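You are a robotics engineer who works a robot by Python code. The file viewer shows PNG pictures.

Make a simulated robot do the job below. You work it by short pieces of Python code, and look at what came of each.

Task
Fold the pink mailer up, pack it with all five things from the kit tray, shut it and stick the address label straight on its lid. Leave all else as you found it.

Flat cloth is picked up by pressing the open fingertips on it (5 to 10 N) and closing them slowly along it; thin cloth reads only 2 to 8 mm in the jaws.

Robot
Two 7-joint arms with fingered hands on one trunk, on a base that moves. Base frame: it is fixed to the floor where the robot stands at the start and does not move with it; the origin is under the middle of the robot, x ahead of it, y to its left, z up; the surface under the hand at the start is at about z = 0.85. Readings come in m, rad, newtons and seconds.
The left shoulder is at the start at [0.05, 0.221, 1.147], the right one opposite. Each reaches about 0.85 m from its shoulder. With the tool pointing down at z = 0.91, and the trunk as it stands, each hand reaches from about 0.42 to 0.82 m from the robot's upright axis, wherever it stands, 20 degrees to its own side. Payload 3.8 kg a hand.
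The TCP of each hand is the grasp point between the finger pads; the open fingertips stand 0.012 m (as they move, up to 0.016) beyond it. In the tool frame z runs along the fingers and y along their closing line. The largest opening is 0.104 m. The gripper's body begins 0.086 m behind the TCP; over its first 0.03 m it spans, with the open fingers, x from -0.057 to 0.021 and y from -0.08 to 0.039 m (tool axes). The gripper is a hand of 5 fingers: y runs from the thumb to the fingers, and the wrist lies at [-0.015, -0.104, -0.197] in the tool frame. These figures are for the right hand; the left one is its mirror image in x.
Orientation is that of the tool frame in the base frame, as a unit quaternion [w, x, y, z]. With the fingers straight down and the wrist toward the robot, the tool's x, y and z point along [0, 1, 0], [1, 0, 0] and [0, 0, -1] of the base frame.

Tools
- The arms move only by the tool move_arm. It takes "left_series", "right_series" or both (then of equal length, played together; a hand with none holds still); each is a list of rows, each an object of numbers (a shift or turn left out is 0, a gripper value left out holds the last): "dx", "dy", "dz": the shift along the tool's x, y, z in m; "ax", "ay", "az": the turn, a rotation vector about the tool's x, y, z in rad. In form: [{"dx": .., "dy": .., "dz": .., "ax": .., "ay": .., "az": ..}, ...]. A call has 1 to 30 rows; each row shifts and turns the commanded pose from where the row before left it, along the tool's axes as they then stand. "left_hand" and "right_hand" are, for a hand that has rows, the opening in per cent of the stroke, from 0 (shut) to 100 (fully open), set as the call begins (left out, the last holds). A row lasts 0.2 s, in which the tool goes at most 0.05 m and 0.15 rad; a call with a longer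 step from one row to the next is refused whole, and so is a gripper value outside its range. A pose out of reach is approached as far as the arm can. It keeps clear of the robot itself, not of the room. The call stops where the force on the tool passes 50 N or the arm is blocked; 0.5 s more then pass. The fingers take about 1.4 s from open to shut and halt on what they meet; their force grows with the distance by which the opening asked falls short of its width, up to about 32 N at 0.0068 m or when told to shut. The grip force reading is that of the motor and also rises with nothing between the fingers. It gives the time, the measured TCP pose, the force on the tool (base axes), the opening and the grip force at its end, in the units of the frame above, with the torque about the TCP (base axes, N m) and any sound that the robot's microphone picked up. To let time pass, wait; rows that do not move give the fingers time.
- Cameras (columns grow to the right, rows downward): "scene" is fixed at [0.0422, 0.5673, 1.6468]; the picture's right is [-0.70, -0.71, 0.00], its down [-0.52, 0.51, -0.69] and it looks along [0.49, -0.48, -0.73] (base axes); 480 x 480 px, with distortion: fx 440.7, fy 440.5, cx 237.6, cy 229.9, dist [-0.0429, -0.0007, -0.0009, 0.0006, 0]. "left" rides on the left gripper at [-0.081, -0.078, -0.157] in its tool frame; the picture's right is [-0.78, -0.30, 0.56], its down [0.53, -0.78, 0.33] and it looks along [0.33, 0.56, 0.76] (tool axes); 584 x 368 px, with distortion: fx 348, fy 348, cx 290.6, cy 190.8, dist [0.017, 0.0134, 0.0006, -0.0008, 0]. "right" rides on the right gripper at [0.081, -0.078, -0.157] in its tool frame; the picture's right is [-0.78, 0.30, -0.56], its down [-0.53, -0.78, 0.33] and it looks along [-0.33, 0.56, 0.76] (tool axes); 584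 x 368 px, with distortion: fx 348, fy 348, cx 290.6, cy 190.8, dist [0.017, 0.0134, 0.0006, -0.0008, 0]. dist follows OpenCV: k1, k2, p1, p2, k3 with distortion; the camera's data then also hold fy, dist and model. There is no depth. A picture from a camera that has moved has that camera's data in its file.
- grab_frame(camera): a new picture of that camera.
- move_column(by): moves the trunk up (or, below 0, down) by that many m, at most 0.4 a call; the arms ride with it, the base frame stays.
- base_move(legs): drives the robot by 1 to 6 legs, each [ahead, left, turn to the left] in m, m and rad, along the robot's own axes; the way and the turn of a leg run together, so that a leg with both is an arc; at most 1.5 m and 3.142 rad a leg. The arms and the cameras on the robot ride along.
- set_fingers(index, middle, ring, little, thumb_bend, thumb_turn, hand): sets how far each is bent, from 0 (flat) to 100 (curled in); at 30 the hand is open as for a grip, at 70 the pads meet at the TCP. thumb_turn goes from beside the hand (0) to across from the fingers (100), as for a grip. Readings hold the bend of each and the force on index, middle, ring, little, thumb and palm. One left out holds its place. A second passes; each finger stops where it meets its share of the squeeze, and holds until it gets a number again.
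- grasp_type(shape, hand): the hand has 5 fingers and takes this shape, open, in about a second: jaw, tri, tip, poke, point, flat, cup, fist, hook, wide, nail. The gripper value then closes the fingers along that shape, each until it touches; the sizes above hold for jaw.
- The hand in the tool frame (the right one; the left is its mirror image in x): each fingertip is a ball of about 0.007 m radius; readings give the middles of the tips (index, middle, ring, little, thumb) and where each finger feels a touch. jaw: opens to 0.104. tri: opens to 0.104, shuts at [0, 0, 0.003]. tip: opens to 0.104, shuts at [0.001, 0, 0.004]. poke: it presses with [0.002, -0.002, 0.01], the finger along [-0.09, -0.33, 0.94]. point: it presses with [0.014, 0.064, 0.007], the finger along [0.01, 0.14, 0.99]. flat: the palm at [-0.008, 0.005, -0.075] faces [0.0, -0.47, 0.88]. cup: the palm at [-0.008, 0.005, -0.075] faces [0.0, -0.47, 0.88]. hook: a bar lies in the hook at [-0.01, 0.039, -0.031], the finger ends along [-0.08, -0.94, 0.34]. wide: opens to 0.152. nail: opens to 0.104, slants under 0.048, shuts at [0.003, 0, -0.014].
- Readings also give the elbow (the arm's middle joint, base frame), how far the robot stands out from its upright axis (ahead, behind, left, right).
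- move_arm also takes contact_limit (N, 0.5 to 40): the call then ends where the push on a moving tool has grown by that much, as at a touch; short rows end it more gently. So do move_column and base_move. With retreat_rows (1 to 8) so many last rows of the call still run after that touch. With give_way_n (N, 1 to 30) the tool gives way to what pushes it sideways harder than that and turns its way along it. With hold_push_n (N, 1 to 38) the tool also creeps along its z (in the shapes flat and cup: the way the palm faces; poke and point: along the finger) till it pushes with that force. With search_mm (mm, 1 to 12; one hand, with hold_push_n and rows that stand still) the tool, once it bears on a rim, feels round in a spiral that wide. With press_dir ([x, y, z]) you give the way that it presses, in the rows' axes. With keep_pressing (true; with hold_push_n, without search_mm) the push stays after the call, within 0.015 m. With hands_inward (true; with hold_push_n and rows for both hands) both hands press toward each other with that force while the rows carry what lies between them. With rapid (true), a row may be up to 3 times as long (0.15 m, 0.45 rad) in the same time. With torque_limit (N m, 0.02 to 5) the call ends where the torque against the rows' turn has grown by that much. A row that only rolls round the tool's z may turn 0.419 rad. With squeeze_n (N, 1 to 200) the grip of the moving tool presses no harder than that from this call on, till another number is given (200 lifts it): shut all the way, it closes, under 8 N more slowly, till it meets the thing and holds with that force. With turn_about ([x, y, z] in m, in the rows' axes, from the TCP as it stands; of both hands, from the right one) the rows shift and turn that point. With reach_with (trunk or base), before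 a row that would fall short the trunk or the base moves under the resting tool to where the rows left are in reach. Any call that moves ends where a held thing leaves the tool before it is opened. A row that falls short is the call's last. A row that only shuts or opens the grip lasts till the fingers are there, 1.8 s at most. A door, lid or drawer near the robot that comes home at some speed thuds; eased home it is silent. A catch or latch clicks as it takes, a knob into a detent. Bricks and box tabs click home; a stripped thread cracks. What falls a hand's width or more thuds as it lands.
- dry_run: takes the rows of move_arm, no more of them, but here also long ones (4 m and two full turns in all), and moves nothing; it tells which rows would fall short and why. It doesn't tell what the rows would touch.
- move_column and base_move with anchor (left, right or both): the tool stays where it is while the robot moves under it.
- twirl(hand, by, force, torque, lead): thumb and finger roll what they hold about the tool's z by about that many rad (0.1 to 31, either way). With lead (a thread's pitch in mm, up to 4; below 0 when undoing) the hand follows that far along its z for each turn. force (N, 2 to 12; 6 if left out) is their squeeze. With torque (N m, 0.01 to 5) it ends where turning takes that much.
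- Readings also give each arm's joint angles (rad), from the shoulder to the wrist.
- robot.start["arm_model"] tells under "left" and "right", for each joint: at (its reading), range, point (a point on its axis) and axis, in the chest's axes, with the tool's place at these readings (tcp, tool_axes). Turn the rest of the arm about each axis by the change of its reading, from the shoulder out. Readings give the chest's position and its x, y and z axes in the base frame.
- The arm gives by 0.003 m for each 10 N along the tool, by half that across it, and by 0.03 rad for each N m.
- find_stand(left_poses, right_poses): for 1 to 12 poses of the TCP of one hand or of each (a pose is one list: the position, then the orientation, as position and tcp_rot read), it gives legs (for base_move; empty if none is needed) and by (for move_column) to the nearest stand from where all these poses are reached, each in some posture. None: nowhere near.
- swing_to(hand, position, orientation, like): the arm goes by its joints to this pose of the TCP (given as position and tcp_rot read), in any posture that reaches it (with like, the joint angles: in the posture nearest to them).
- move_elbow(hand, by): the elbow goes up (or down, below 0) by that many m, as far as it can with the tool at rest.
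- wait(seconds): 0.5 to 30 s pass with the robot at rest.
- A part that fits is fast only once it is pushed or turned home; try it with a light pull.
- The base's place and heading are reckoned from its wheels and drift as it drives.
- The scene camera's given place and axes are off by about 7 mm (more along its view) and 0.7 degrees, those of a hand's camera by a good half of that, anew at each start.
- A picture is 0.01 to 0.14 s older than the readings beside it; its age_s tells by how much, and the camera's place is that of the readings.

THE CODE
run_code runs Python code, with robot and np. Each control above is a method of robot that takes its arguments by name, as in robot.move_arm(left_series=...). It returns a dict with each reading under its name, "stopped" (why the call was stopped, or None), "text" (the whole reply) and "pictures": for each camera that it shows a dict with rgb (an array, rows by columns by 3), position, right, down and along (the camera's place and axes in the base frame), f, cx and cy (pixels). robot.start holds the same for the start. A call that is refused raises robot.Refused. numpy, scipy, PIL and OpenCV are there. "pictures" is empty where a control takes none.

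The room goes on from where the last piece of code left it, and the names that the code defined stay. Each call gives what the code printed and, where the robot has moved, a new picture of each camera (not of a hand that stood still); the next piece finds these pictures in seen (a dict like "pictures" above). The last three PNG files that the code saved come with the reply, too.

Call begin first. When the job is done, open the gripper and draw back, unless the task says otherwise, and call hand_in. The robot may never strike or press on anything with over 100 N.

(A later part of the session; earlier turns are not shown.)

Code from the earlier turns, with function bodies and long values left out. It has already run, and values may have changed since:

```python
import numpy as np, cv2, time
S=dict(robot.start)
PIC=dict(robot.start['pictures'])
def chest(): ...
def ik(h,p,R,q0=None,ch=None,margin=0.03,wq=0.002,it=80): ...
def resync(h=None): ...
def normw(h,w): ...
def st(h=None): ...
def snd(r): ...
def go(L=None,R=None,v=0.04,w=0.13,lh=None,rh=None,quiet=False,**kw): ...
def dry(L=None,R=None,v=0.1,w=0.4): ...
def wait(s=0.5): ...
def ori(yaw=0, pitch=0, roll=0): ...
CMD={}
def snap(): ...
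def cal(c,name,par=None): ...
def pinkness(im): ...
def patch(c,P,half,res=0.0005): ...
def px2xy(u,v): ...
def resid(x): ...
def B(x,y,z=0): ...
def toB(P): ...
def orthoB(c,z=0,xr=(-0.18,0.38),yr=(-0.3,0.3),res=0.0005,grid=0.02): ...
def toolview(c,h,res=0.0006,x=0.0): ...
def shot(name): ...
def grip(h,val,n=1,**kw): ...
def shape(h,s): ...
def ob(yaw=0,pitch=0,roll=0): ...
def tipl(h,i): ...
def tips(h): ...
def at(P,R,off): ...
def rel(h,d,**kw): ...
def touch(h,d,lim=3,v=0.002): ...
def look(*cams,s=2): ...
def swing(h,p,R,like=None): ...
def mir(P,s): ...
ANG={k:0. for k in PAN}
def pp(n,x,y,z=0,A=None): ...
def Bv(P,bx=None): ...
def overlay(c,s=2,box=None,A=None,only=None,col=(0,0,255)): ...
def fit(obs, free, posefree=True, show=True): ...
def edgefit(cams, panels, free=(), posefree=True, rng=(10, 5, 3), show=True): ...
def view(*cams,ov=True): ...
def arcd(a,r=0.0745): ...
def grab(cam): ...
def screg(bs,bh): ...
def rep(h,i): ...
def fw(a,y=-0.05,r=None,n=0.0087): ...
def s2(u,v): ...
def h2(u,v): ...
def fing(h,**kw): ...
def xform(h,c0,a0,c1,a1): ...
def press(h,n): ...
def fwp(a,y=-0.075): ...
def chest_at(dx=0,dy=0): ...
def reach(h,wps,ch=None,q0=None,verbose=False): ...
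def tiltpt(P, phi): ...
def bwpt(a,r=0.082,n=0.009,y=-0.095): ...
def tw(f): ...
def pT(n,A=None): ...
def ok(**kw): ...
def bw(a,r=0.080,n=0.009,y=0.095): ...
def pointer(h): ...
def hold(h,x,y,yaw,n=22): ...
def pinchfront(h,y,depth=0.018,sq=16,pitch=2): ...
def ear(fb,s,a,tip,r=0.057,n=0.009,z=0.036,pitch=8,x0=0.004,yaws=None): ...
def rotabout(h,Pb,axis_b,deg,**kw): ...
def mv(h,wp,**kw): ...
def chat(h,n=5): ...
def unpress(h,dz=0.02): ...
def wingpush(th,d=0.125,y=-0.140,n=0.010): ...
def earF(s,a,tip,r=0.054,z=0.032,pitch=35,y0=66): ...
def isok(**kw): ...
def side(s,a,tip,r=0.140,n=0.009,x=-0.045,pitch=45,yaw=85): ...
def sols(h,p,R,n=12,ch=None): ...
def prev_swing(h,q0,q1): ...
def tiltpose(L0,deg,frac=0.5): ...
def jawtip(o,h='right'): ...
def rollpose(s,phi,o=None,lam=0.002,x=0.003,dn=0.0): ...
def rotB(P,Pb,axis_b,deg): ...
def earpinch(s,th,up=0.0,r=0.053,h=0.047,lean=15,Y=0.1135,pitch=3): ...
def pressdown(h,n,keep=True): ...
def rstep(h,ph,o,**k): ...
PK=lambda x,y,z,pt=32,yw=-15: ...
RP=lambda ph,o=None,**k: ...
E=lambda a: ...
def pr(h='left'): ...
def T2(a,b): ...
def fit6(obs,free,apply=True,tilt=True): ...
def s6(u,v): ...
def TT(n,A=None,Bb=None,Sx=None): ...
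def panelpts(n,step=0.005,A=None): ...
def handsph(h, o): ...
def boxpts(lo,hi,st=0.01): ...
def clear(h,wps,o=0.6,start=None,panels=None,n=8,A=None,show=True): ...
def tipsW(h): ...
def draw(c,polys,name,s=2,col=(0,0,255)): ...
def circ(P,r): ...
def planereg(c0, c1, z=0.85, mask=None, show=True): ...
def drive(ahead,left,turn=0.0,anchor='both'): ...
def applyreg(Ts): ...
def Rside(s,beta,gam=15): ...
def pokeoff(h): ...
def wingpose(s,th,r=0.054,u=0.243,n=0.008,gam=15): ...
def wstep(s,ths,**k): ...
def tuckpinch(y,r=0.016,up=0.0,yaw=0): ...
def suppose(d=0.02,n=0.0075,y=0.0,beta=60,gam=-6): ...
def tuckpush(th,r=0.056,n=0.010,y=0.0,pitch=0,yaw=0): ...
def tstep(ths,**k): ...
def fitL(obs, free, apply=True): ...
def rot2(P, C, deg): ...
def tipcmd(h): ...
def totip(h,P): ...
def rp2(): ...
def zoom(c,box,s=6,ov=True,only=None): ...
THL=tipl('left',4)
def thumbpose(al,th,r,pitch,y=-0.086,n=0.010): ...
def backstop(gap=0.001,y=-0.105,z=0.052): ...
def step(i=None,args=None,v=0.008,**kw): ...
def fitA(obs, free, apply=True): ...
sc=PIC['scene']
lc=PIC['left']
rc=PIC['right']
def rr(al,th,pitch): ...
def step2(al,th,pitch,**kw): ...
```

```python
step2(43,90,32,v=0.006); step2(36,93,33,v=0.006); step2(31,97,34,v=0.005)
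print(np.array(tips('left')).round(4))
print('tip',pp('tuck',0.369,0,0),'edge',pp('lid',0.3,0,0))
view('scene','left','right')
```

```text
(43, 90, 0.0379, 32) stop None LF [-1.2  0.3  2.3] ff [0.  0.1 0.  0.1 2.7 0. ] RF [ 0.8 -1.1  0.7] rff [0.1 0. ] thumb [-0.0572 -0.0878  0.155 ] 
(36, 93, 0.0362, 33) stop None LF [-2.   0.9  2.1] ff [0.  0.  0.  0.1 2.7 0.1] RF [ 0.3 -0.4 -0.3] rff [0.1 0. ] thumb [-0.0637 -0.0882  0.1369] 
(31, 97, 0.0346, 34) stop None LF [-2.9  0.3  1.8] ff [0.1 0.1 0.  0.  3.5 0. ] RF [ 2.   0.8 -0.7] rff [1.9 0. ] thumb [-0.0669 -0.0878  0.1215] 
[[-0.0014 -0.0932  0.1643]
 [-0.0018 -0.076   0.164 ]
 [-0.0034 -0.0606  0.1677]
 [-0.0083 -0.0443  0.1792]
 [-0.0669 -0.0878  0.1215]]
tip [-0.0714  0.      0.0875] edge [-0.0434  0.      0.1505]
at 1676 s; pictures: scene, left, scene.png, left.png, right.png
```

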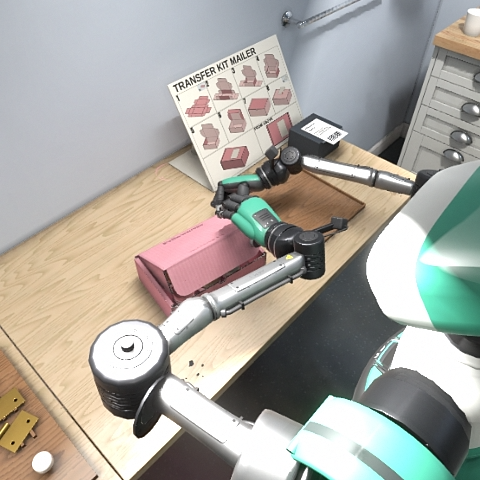

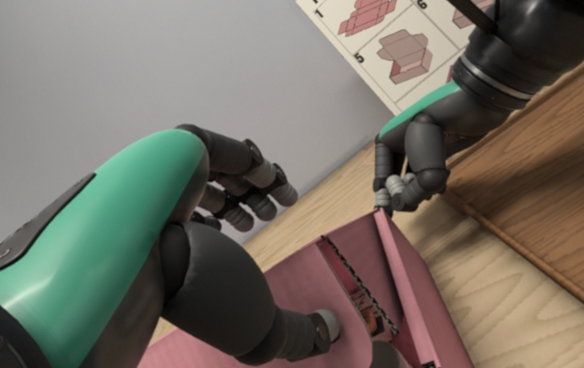

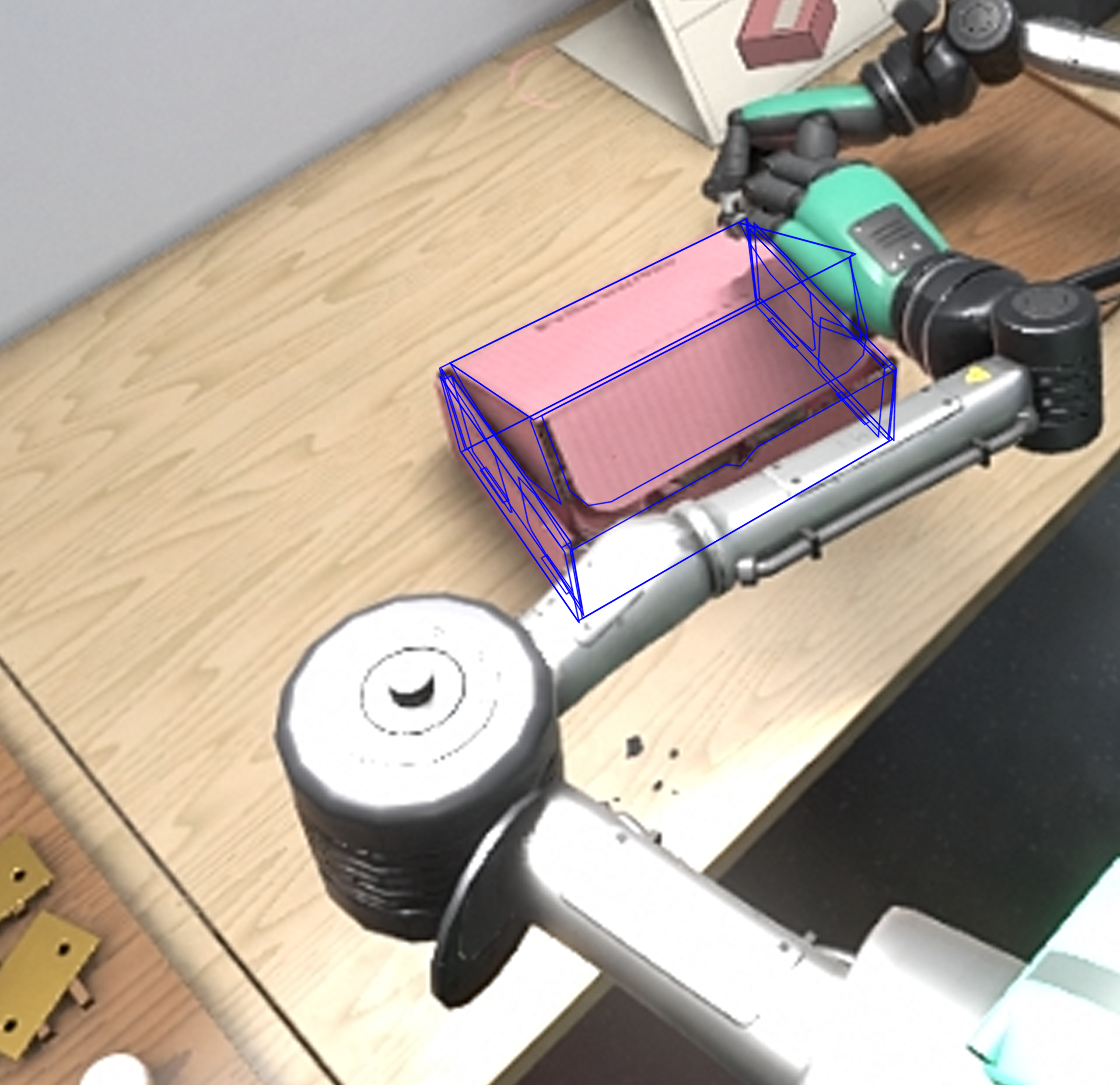

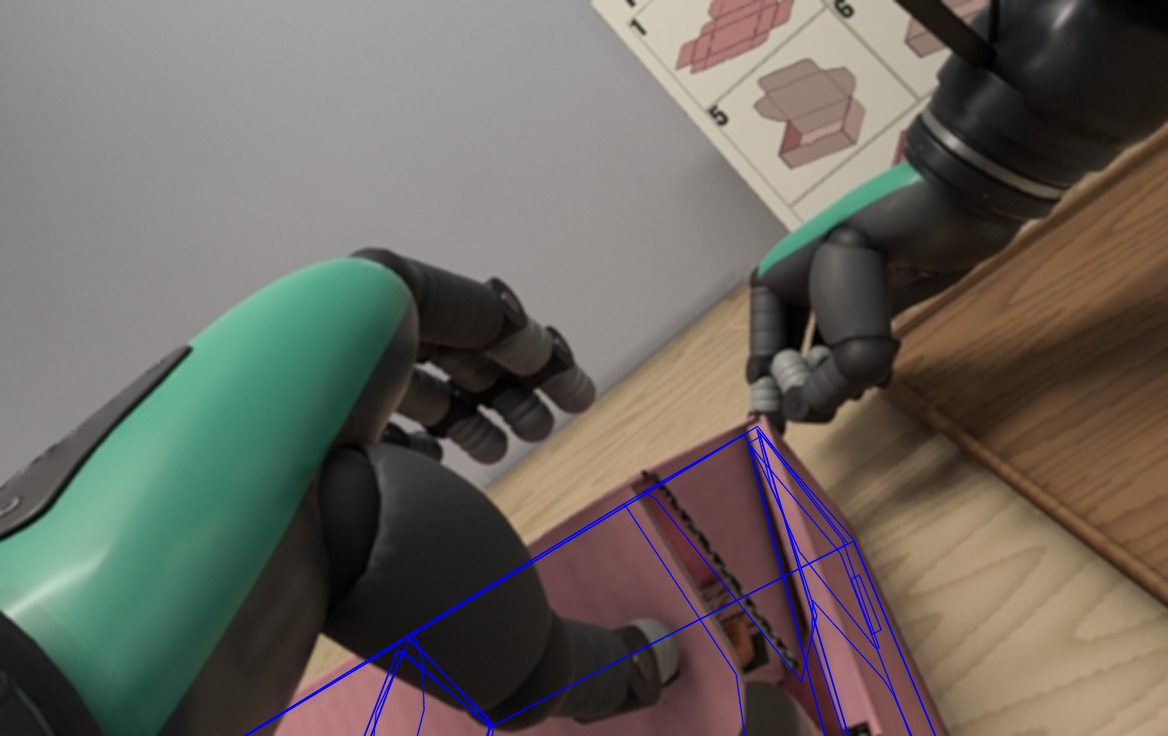

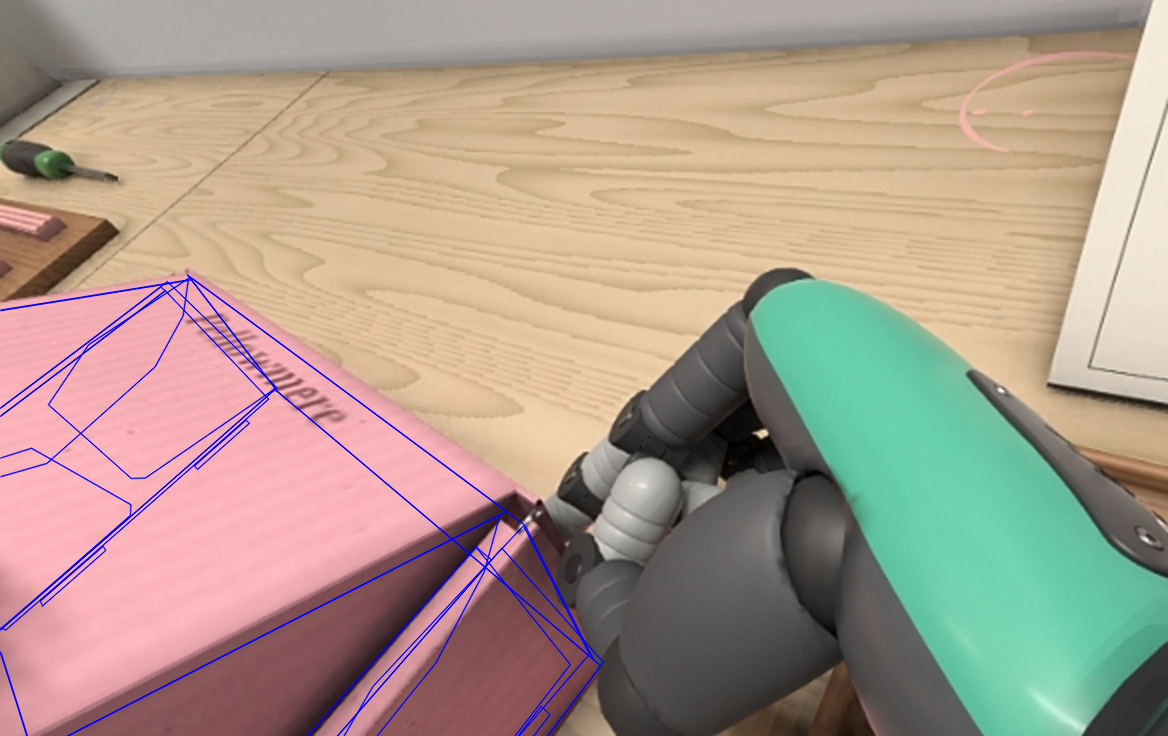

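```python
sc=PIC['scene']; lc=PIC['left']; rc=PIC['right']
obs=[(rc,'back',0.15,-0.114,*h2(537,503)),(rc,'lid',0.15,0.107,*h2(190,273)),(rc,'lid',None,-0.107,*h2(200,655)),
     (lc,'back',0.15,-0.114,*h2(763,418)),(lc,'lid',0.3,-0.107,*h2(644,476)),(lc,'sR',0.0775,-0.117,*h2(853,535)) ,
     (sc,'back',0.15,0.114,*s2(441,371)),(sc,'lid',0.3,0.107,*s2(535,420))]
obs=[o for o in obs if o[1]!='sR']
fitL(obs,['lid'])
def tuckfromthumb(n=0.010):
    T=np.array(tips('left'))[4]; E=pp('lid',0.3,0,0); d=(T-E)[[0,2]]; L=np.linalg.norm(d)
    ang=np.degrees(np.arctan2(-d[1],-d[0]))+np.degrees(np.arcsin(n/L)); al=180-ANG['lid']-ANG['back']
    return al,al+ang,np.sqrt(L*L-n*n)
print(tuckfromthumb()); ANG['tuck']=tuckfromthumb()[1]
print('tip',pp('tuck',0.369,0,0),'edge',pp('lid',0.3,0,0),'front top',pp('front',-0.151,0,0))
view('scene','left','right')
```

```text
{'c': array([0.5442, 0.1887]), 'a': np.float64(-7.999096914324467), 'z': np.float64(0.8538735172763556)} {'lid': 65.8} res [1.2 2.8 0.4 4.8 0.6 1.4 1.2]
(np.float64(31.158496837108203), np.float64(90.69843261189864), np.float64(0.03993127655565755))
tip [-0.0781  0.      0.0914] edge [-0.0432  0.      0.1509] front top [-0.0786  0.      0.0748]
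at 1676 s; pictures: scene.png, left.png, right.png
```

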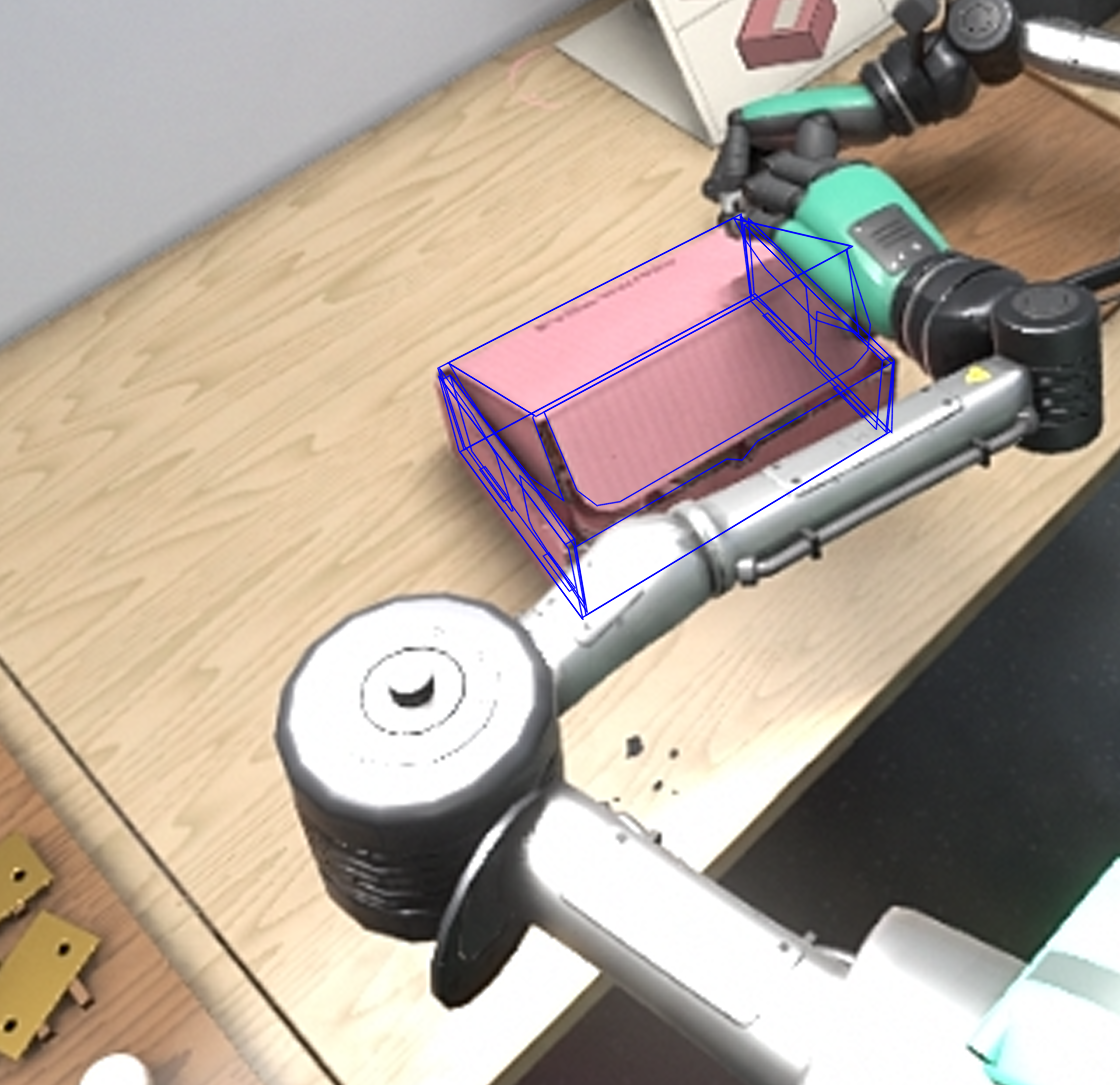

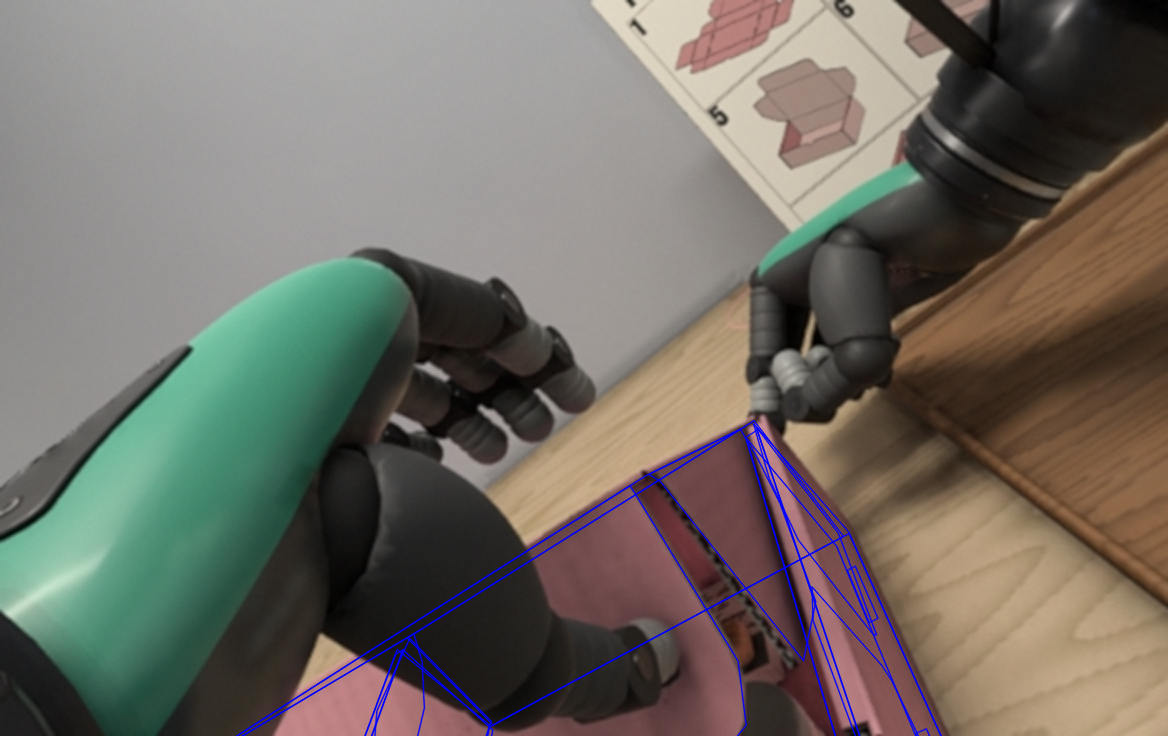

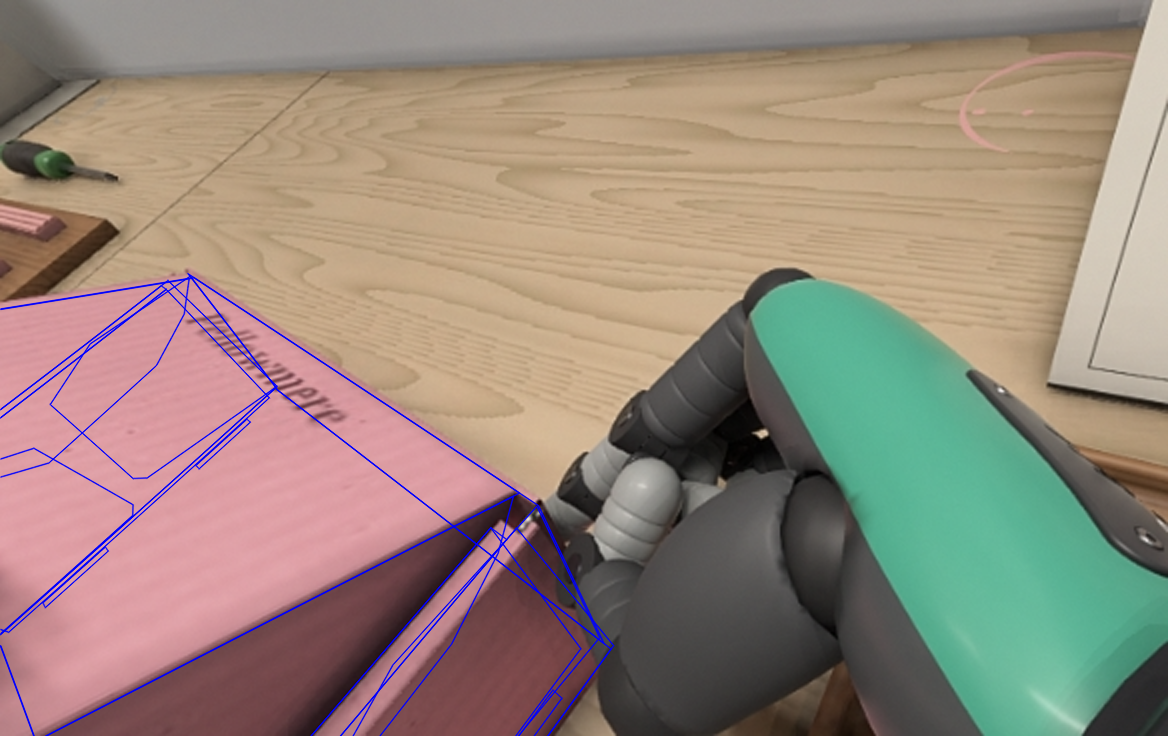

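```python
def step3(al,th,r,pitch,**kw):
    A=step(args=(al,th,r,pitch),**kw); ANG.update(A)
    print('   tip',pp('tuck',0.369,0,0).round(4))
step3(30,96,0.0392,34,v=0.002); step3(28,100,0.0385,34,v=0.002)
view('scene','left','right')
```

```text
(30, 96, 0.0392, 34) stop None LF [-3.5  0.4  2. ] ff [0.1 0.  0.1 0.  3.7 0. ] RF [1.2 0.1 0.3] rff [1.4 0.1] thumb [-0.0697 -0.0852  0.1157] 
   tip [-0.0728  0.      0.0852]
(28, 100, 0.0385, 34) stop None LF [-2.9  2.1  1.1] ff [0.  0.  0.  0.  3.3 0.1] RF [ 3.2 -0.9  0.2] rff [2.4 0. ] thumb [-0.0681 -0.0875  0.1102] 
   tip [-0.0686  0.      0.078 ]
at 1679 s; pictures: scene, left, scene.png, left.png, right.png
```

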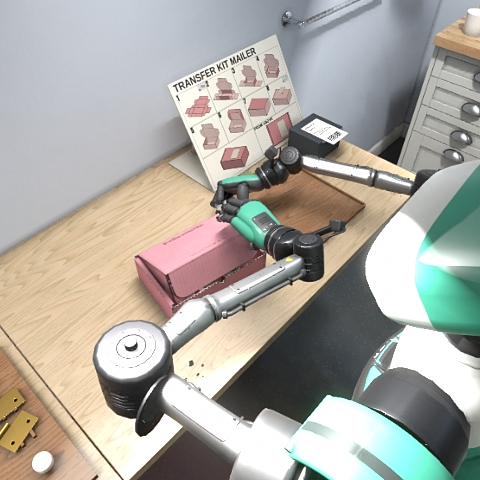

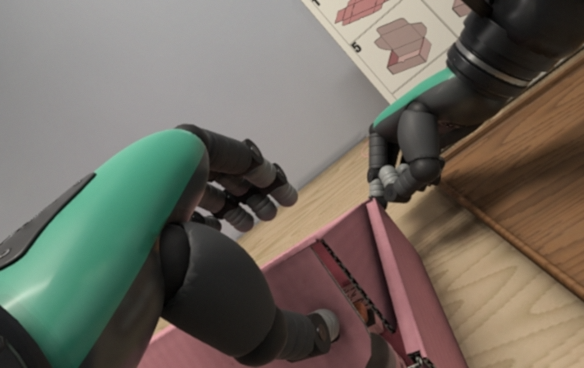

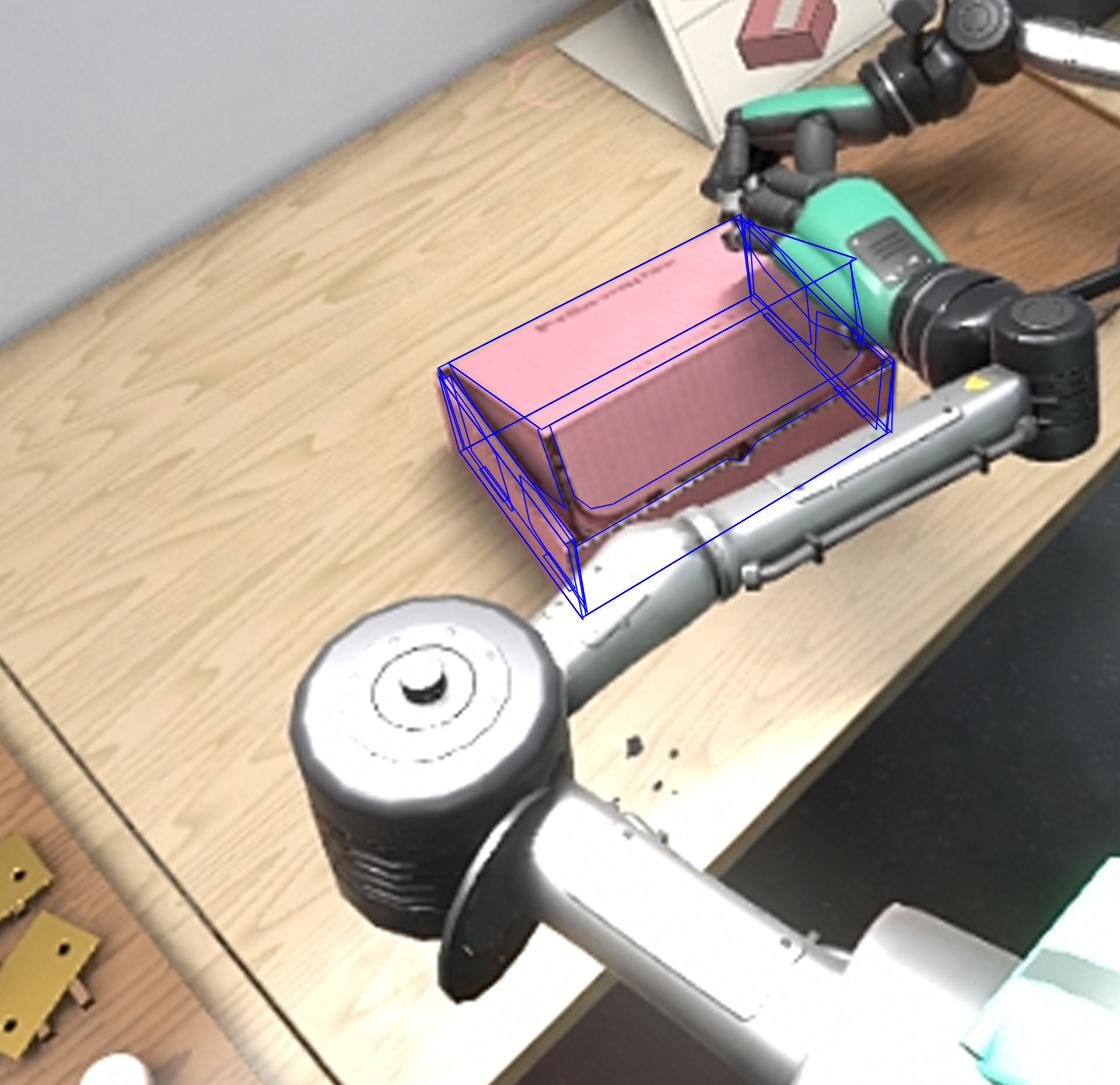

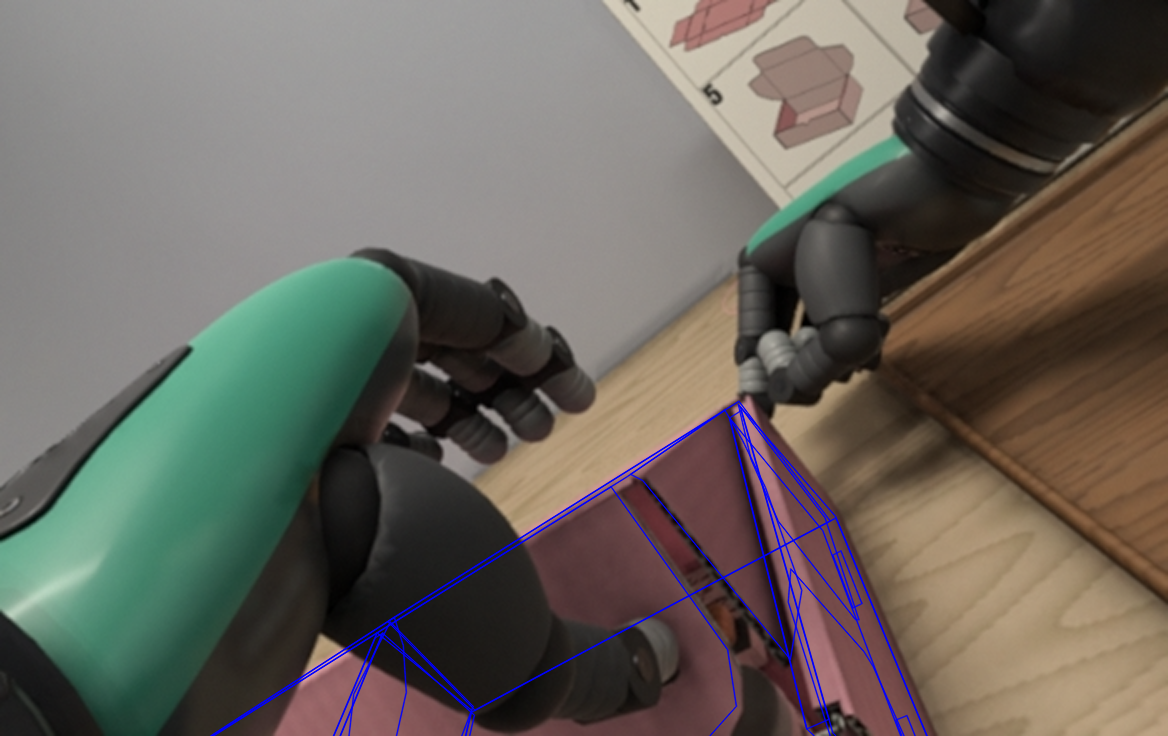

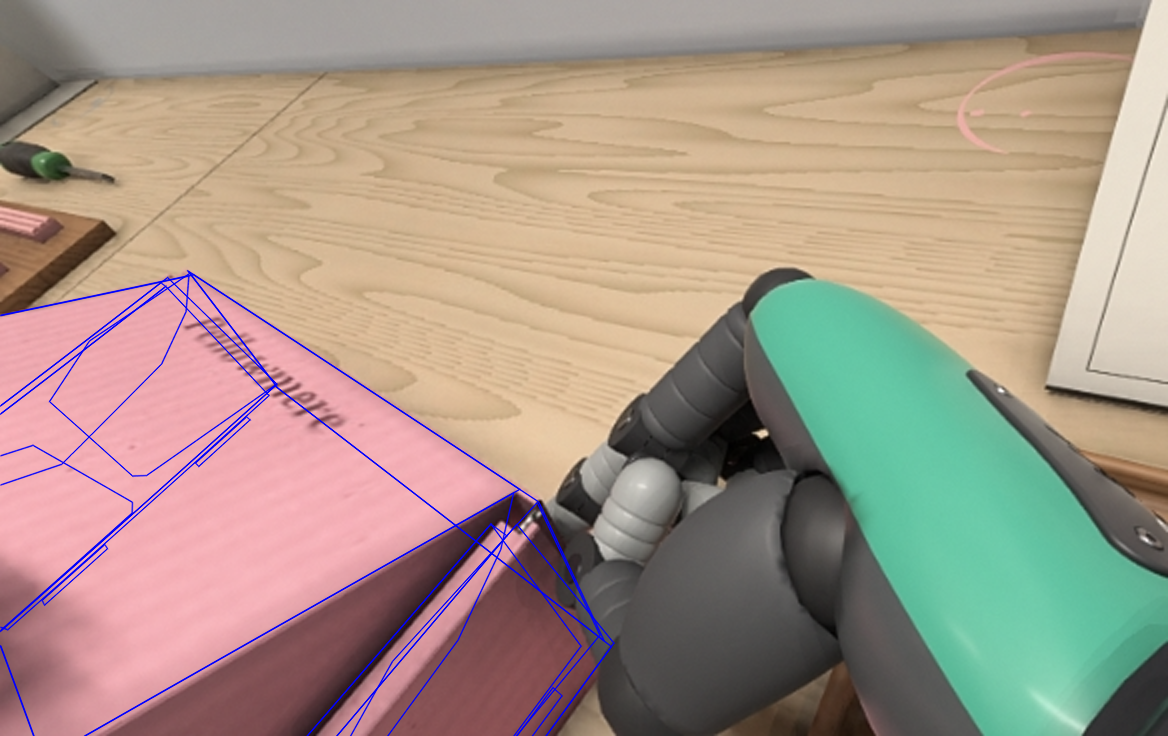

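```python
step3(25.5,100,0.038,34,v=0.002); step3(23,99,0.0378,34,v=0.002); step3(20,97,0.0376,34,v=0.002)
print(np.array(tips('left')).round(4))
view('scene','left')
```

```text
(25.5, 100, 0.038, 34) stop None LF [-2.8  1.   2. ] ff [0.  0.  0.  0.  4.1 0. ] RF [ 5.  -0.3 -0.6] rff [4.5 0. ] thumb [-0.0686 -0.0869  0.1032] 
   tip [-0.0686  0.      0.0713]
(23, 99, 0.0378, 34) stop None LF [-2.8  0.7  1.9] ff [0.1 0.  0.1 0.  2.8 0.1] RF [ 3.6 -0.1 -0.2] rff [3.5 0. ] thumb [-0.0719 -0.0865  0.0971] 
   tip [-0.0696  0.      0.0649]
(20, 97, 0.0376, 34) stop None LF [-3.   1.7  1.1] ff [0.1 0.  0.  0.  2.8 0. ] RF [ 2.3 -1.  -0.7] rff [1.7 0. ] thumb [-0.0729 -0.0875  0.0885] 
   tip [-0.0713  0.      0.0573]
[[-0.0076 -0.0937  0.1311]
 [-0.0078 -0.0765  0.1307]
 [-0.0094 -0.0611  0.1343]
 [-0.0141 -0.0447  0.1457]
 [-0.0729 -0.0875  0.0885]]
at 1683 s; pictures: scene, left, scene.png, left.png
```

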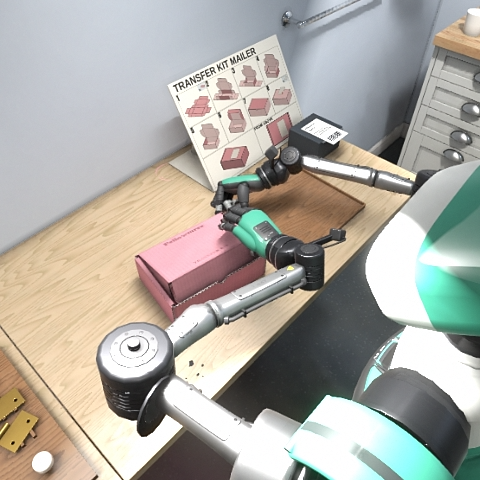

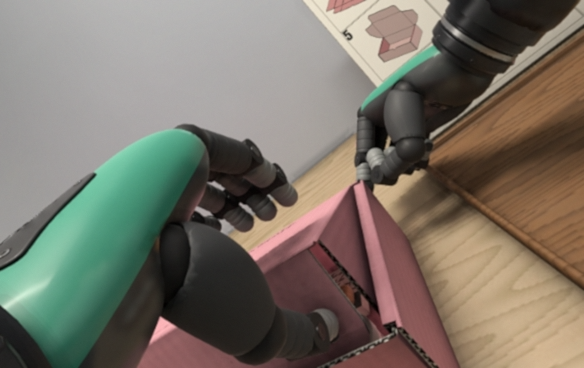

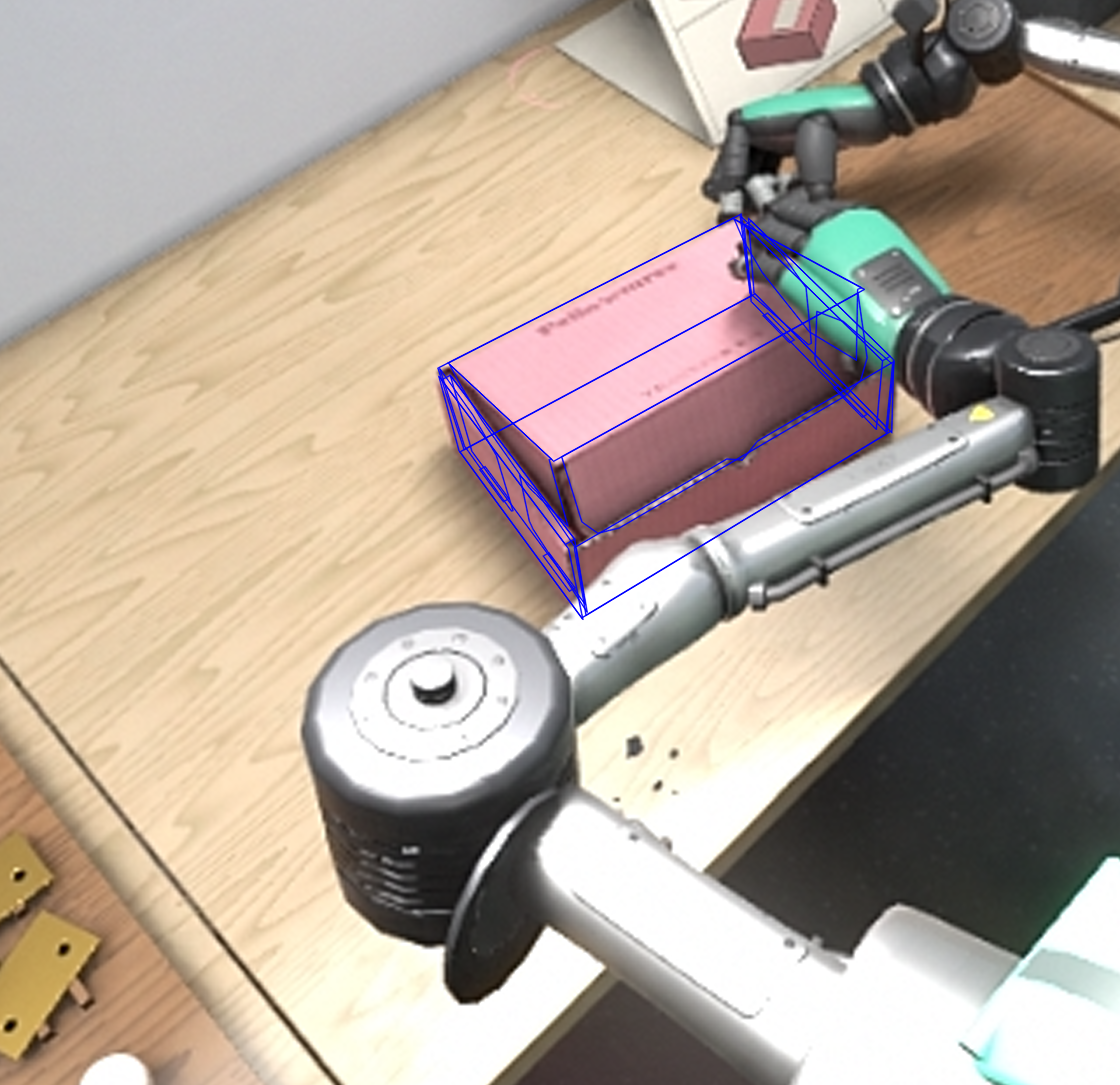

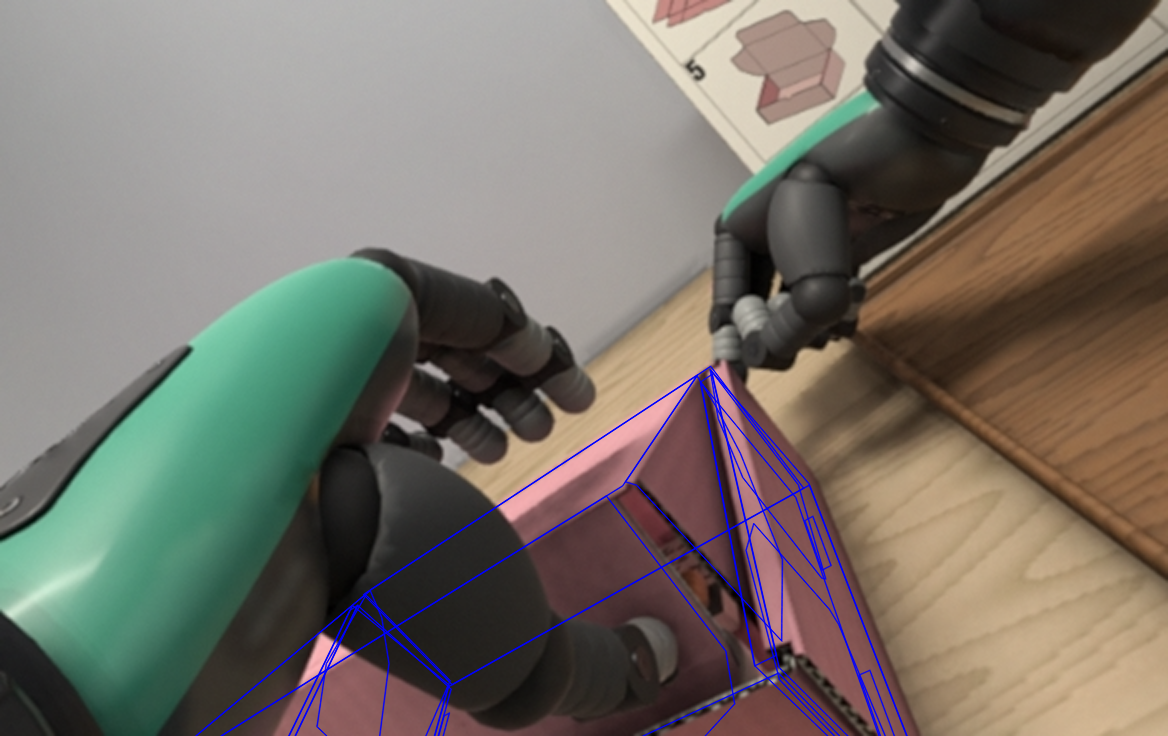

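```python
def show():
    T=np.array(tips('left'))
    print('stop',S['stopped'],'LF',np.round(S['left_wrist_force'],1),'ff',np.round(S['left_finger forces'],1),'RF',np.round(S['right_wrist_force'],1),'rff',np.round(S['right_finger forces'],1)[:2],'mid',T[1].round(4),'thumb',T[4].round(4), S.get('heard') if 'heard' in S['text'] else '')
Tp=CMD['left'][0]+CMD['left'][1]@THL
for pit in (26,21,18):
    Tp=Tp+np.array([0,0,-0.0005])
    go(L=at(Tp,ob(0,pit),THL),v=0.004,w=0.04,quiet=True); show()
view('scene','left')
```

```text
stop None LF [-3.2  0.9  1.5] ff [0.  0.  0.1 0.  2.9 0.1] RF [ 1.7 -1.  -1. ] rff [1.7 0. ] mid [-0.002  -0.0757  0.1203] thumb [-0.0717 -0.0876  0.0875] 
stop None LF [-2.7  0.6  0.5] ff [0.  0.  0.1 0.  2.4 0.1] RF [ 1.6 -1.4  0.4] rff [1.9 0.1] mid [-0.0012 -0.0755  0.1158] thumb [-0.0727 -0.0868  0.09  ] 
stop None LF [-2.3  0.7  0.6] ff [0.  0.  0.1 0.  3.2 0. ] RF [1.3 0.2 0.3] rff [2.7 0.1] mid [ 0.0015 -0.0759  0.1107] thumb [-0.073  -0.0867  0.0878]
at 1686 s; pictures: scene, left, scene.png, left.png
```

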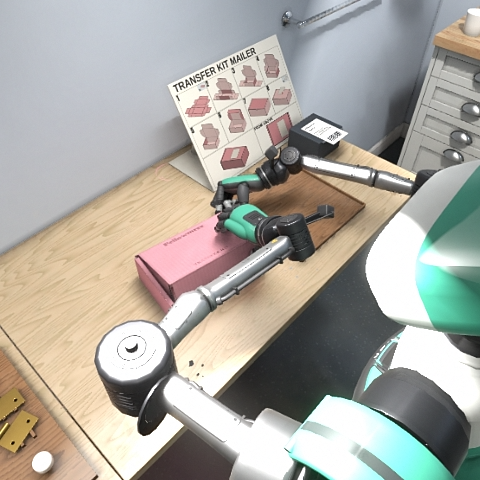

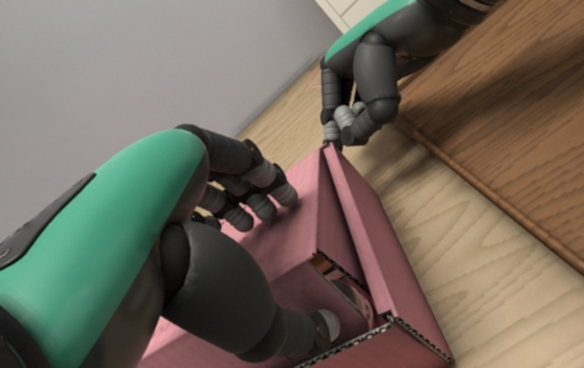

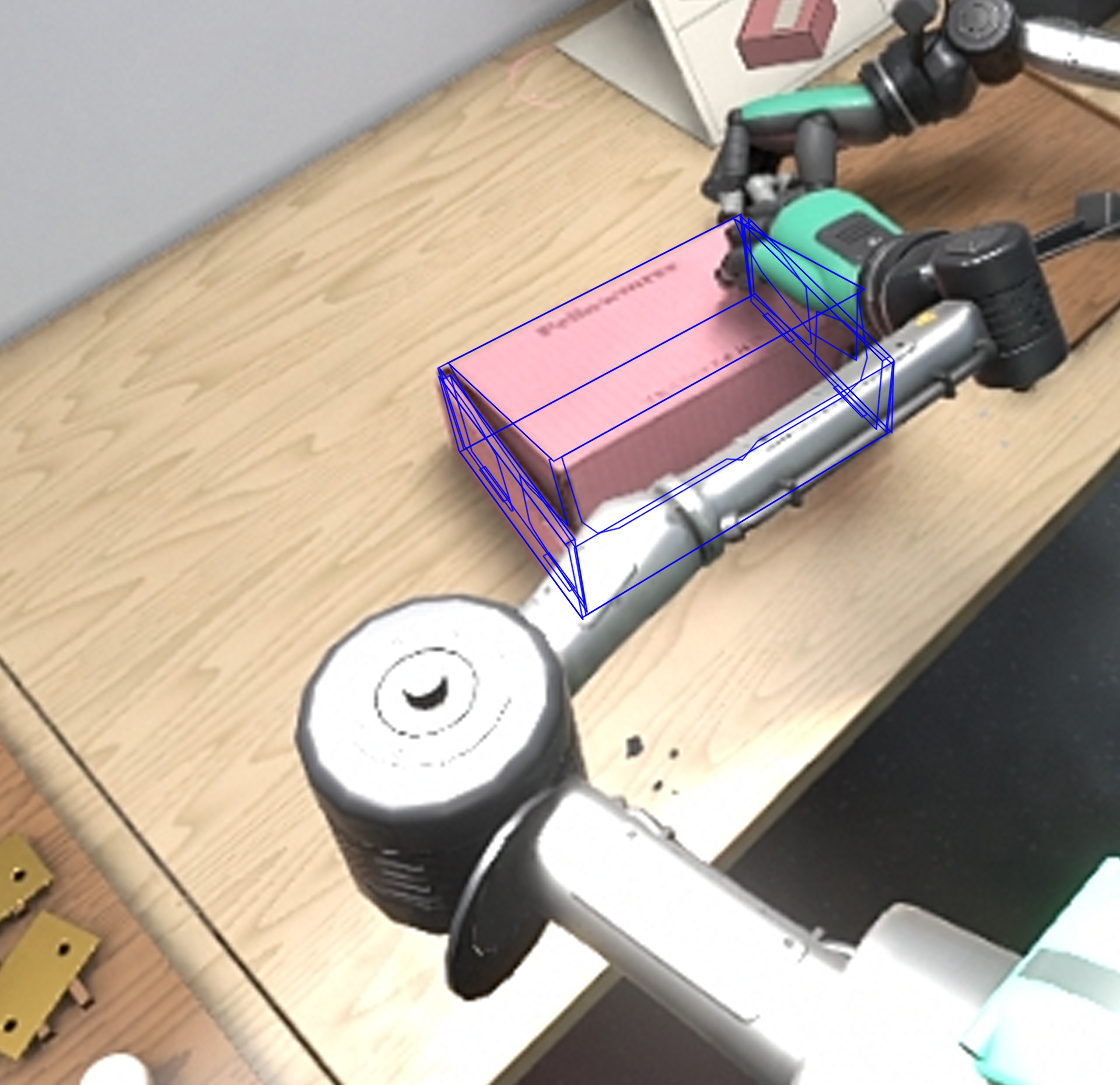

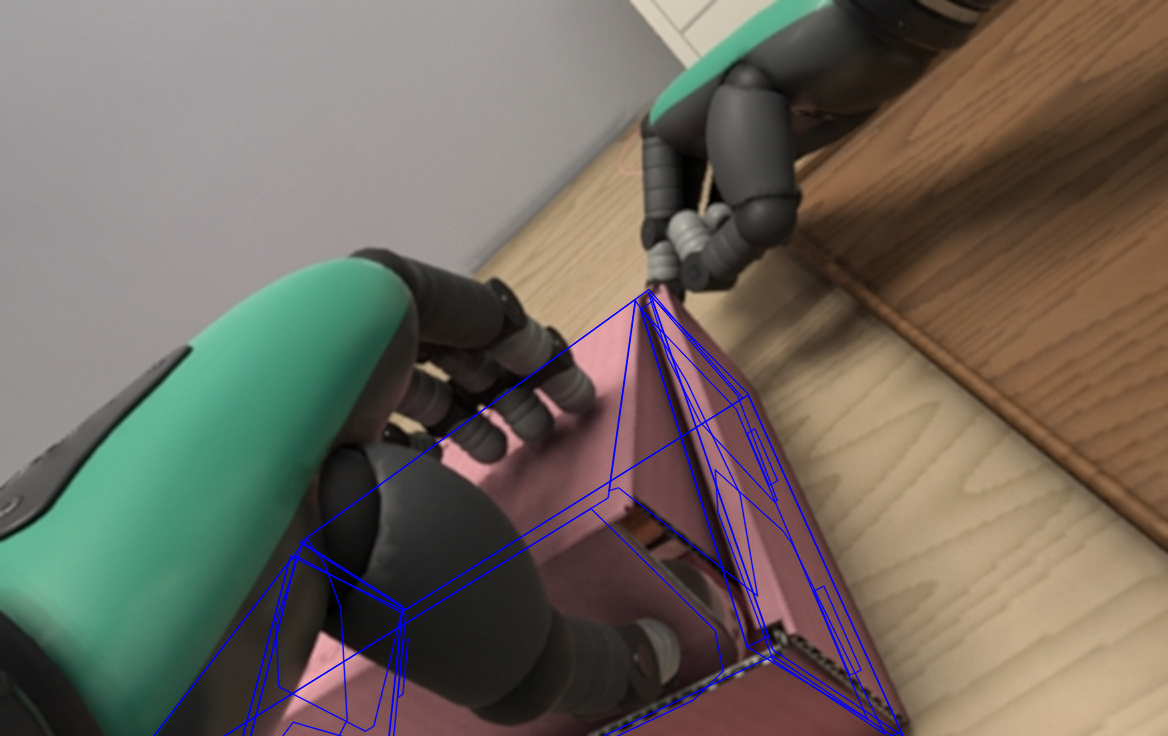

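```python
MID=tipl('left',1)
for (x,z,pit) in [(0.0005,0.105,10),(-0.001,0.099,2),(-0.002,0.094,-6)]:
    p=at(B(x,-0.076,z),ob(0,pit),MID)
    print(isok(L=[p]))
    go(L=p,v=0.004,w=0.04,quiet=True); show()
view('scene','left','right')
```

```text
ok
stop None LF [-2.2  1.7  3.4] ff [0.1 4.  0.  0.  2.1 0. ] RF [ 2.8 -0.7 -0.6] rff [3.1 0. ] mid [ 0.0039 -0.0773  0.1052] thumb [-0.0737 -0.0882  0.0929] 
ok
 err [ 3.2 -2.5 -0.1] 0.6 deg | L p [0.4968 0.105  0.9557] z [ 0.04 -0.01 -1.  ] y [ 0.99 -0.14  0.05] F [-1.0, 1.7, 3.1] gap 0.0605 ff [0.0, 3.6, 0.0, 0.0, 0.9, 0.0]
stop None LF [-1.   1.7  3.1] ff [0.  3.6 0.  0.  0.9 0. ] RF [ 2.9 -0.3 -0.6] rff [2.2 0. ] mid [ 0.0021 -0.0782  0.0992] thumb [-0.0737 -0.0902  0.0968] 
ok
stop None LF [ 1.1 -1.5  1.8] ff [0.  2.1 0.1 0.  0.  0. ] RF [ 0.4 -0.2  0.2] rff [0. 0.] mid [-0.0002 -0.0775  0.0934] thumb [-0.0759 -0.0895  0.1027]
at 1689 s; pictures: scene, left, scene.png, left.png, right.png
```

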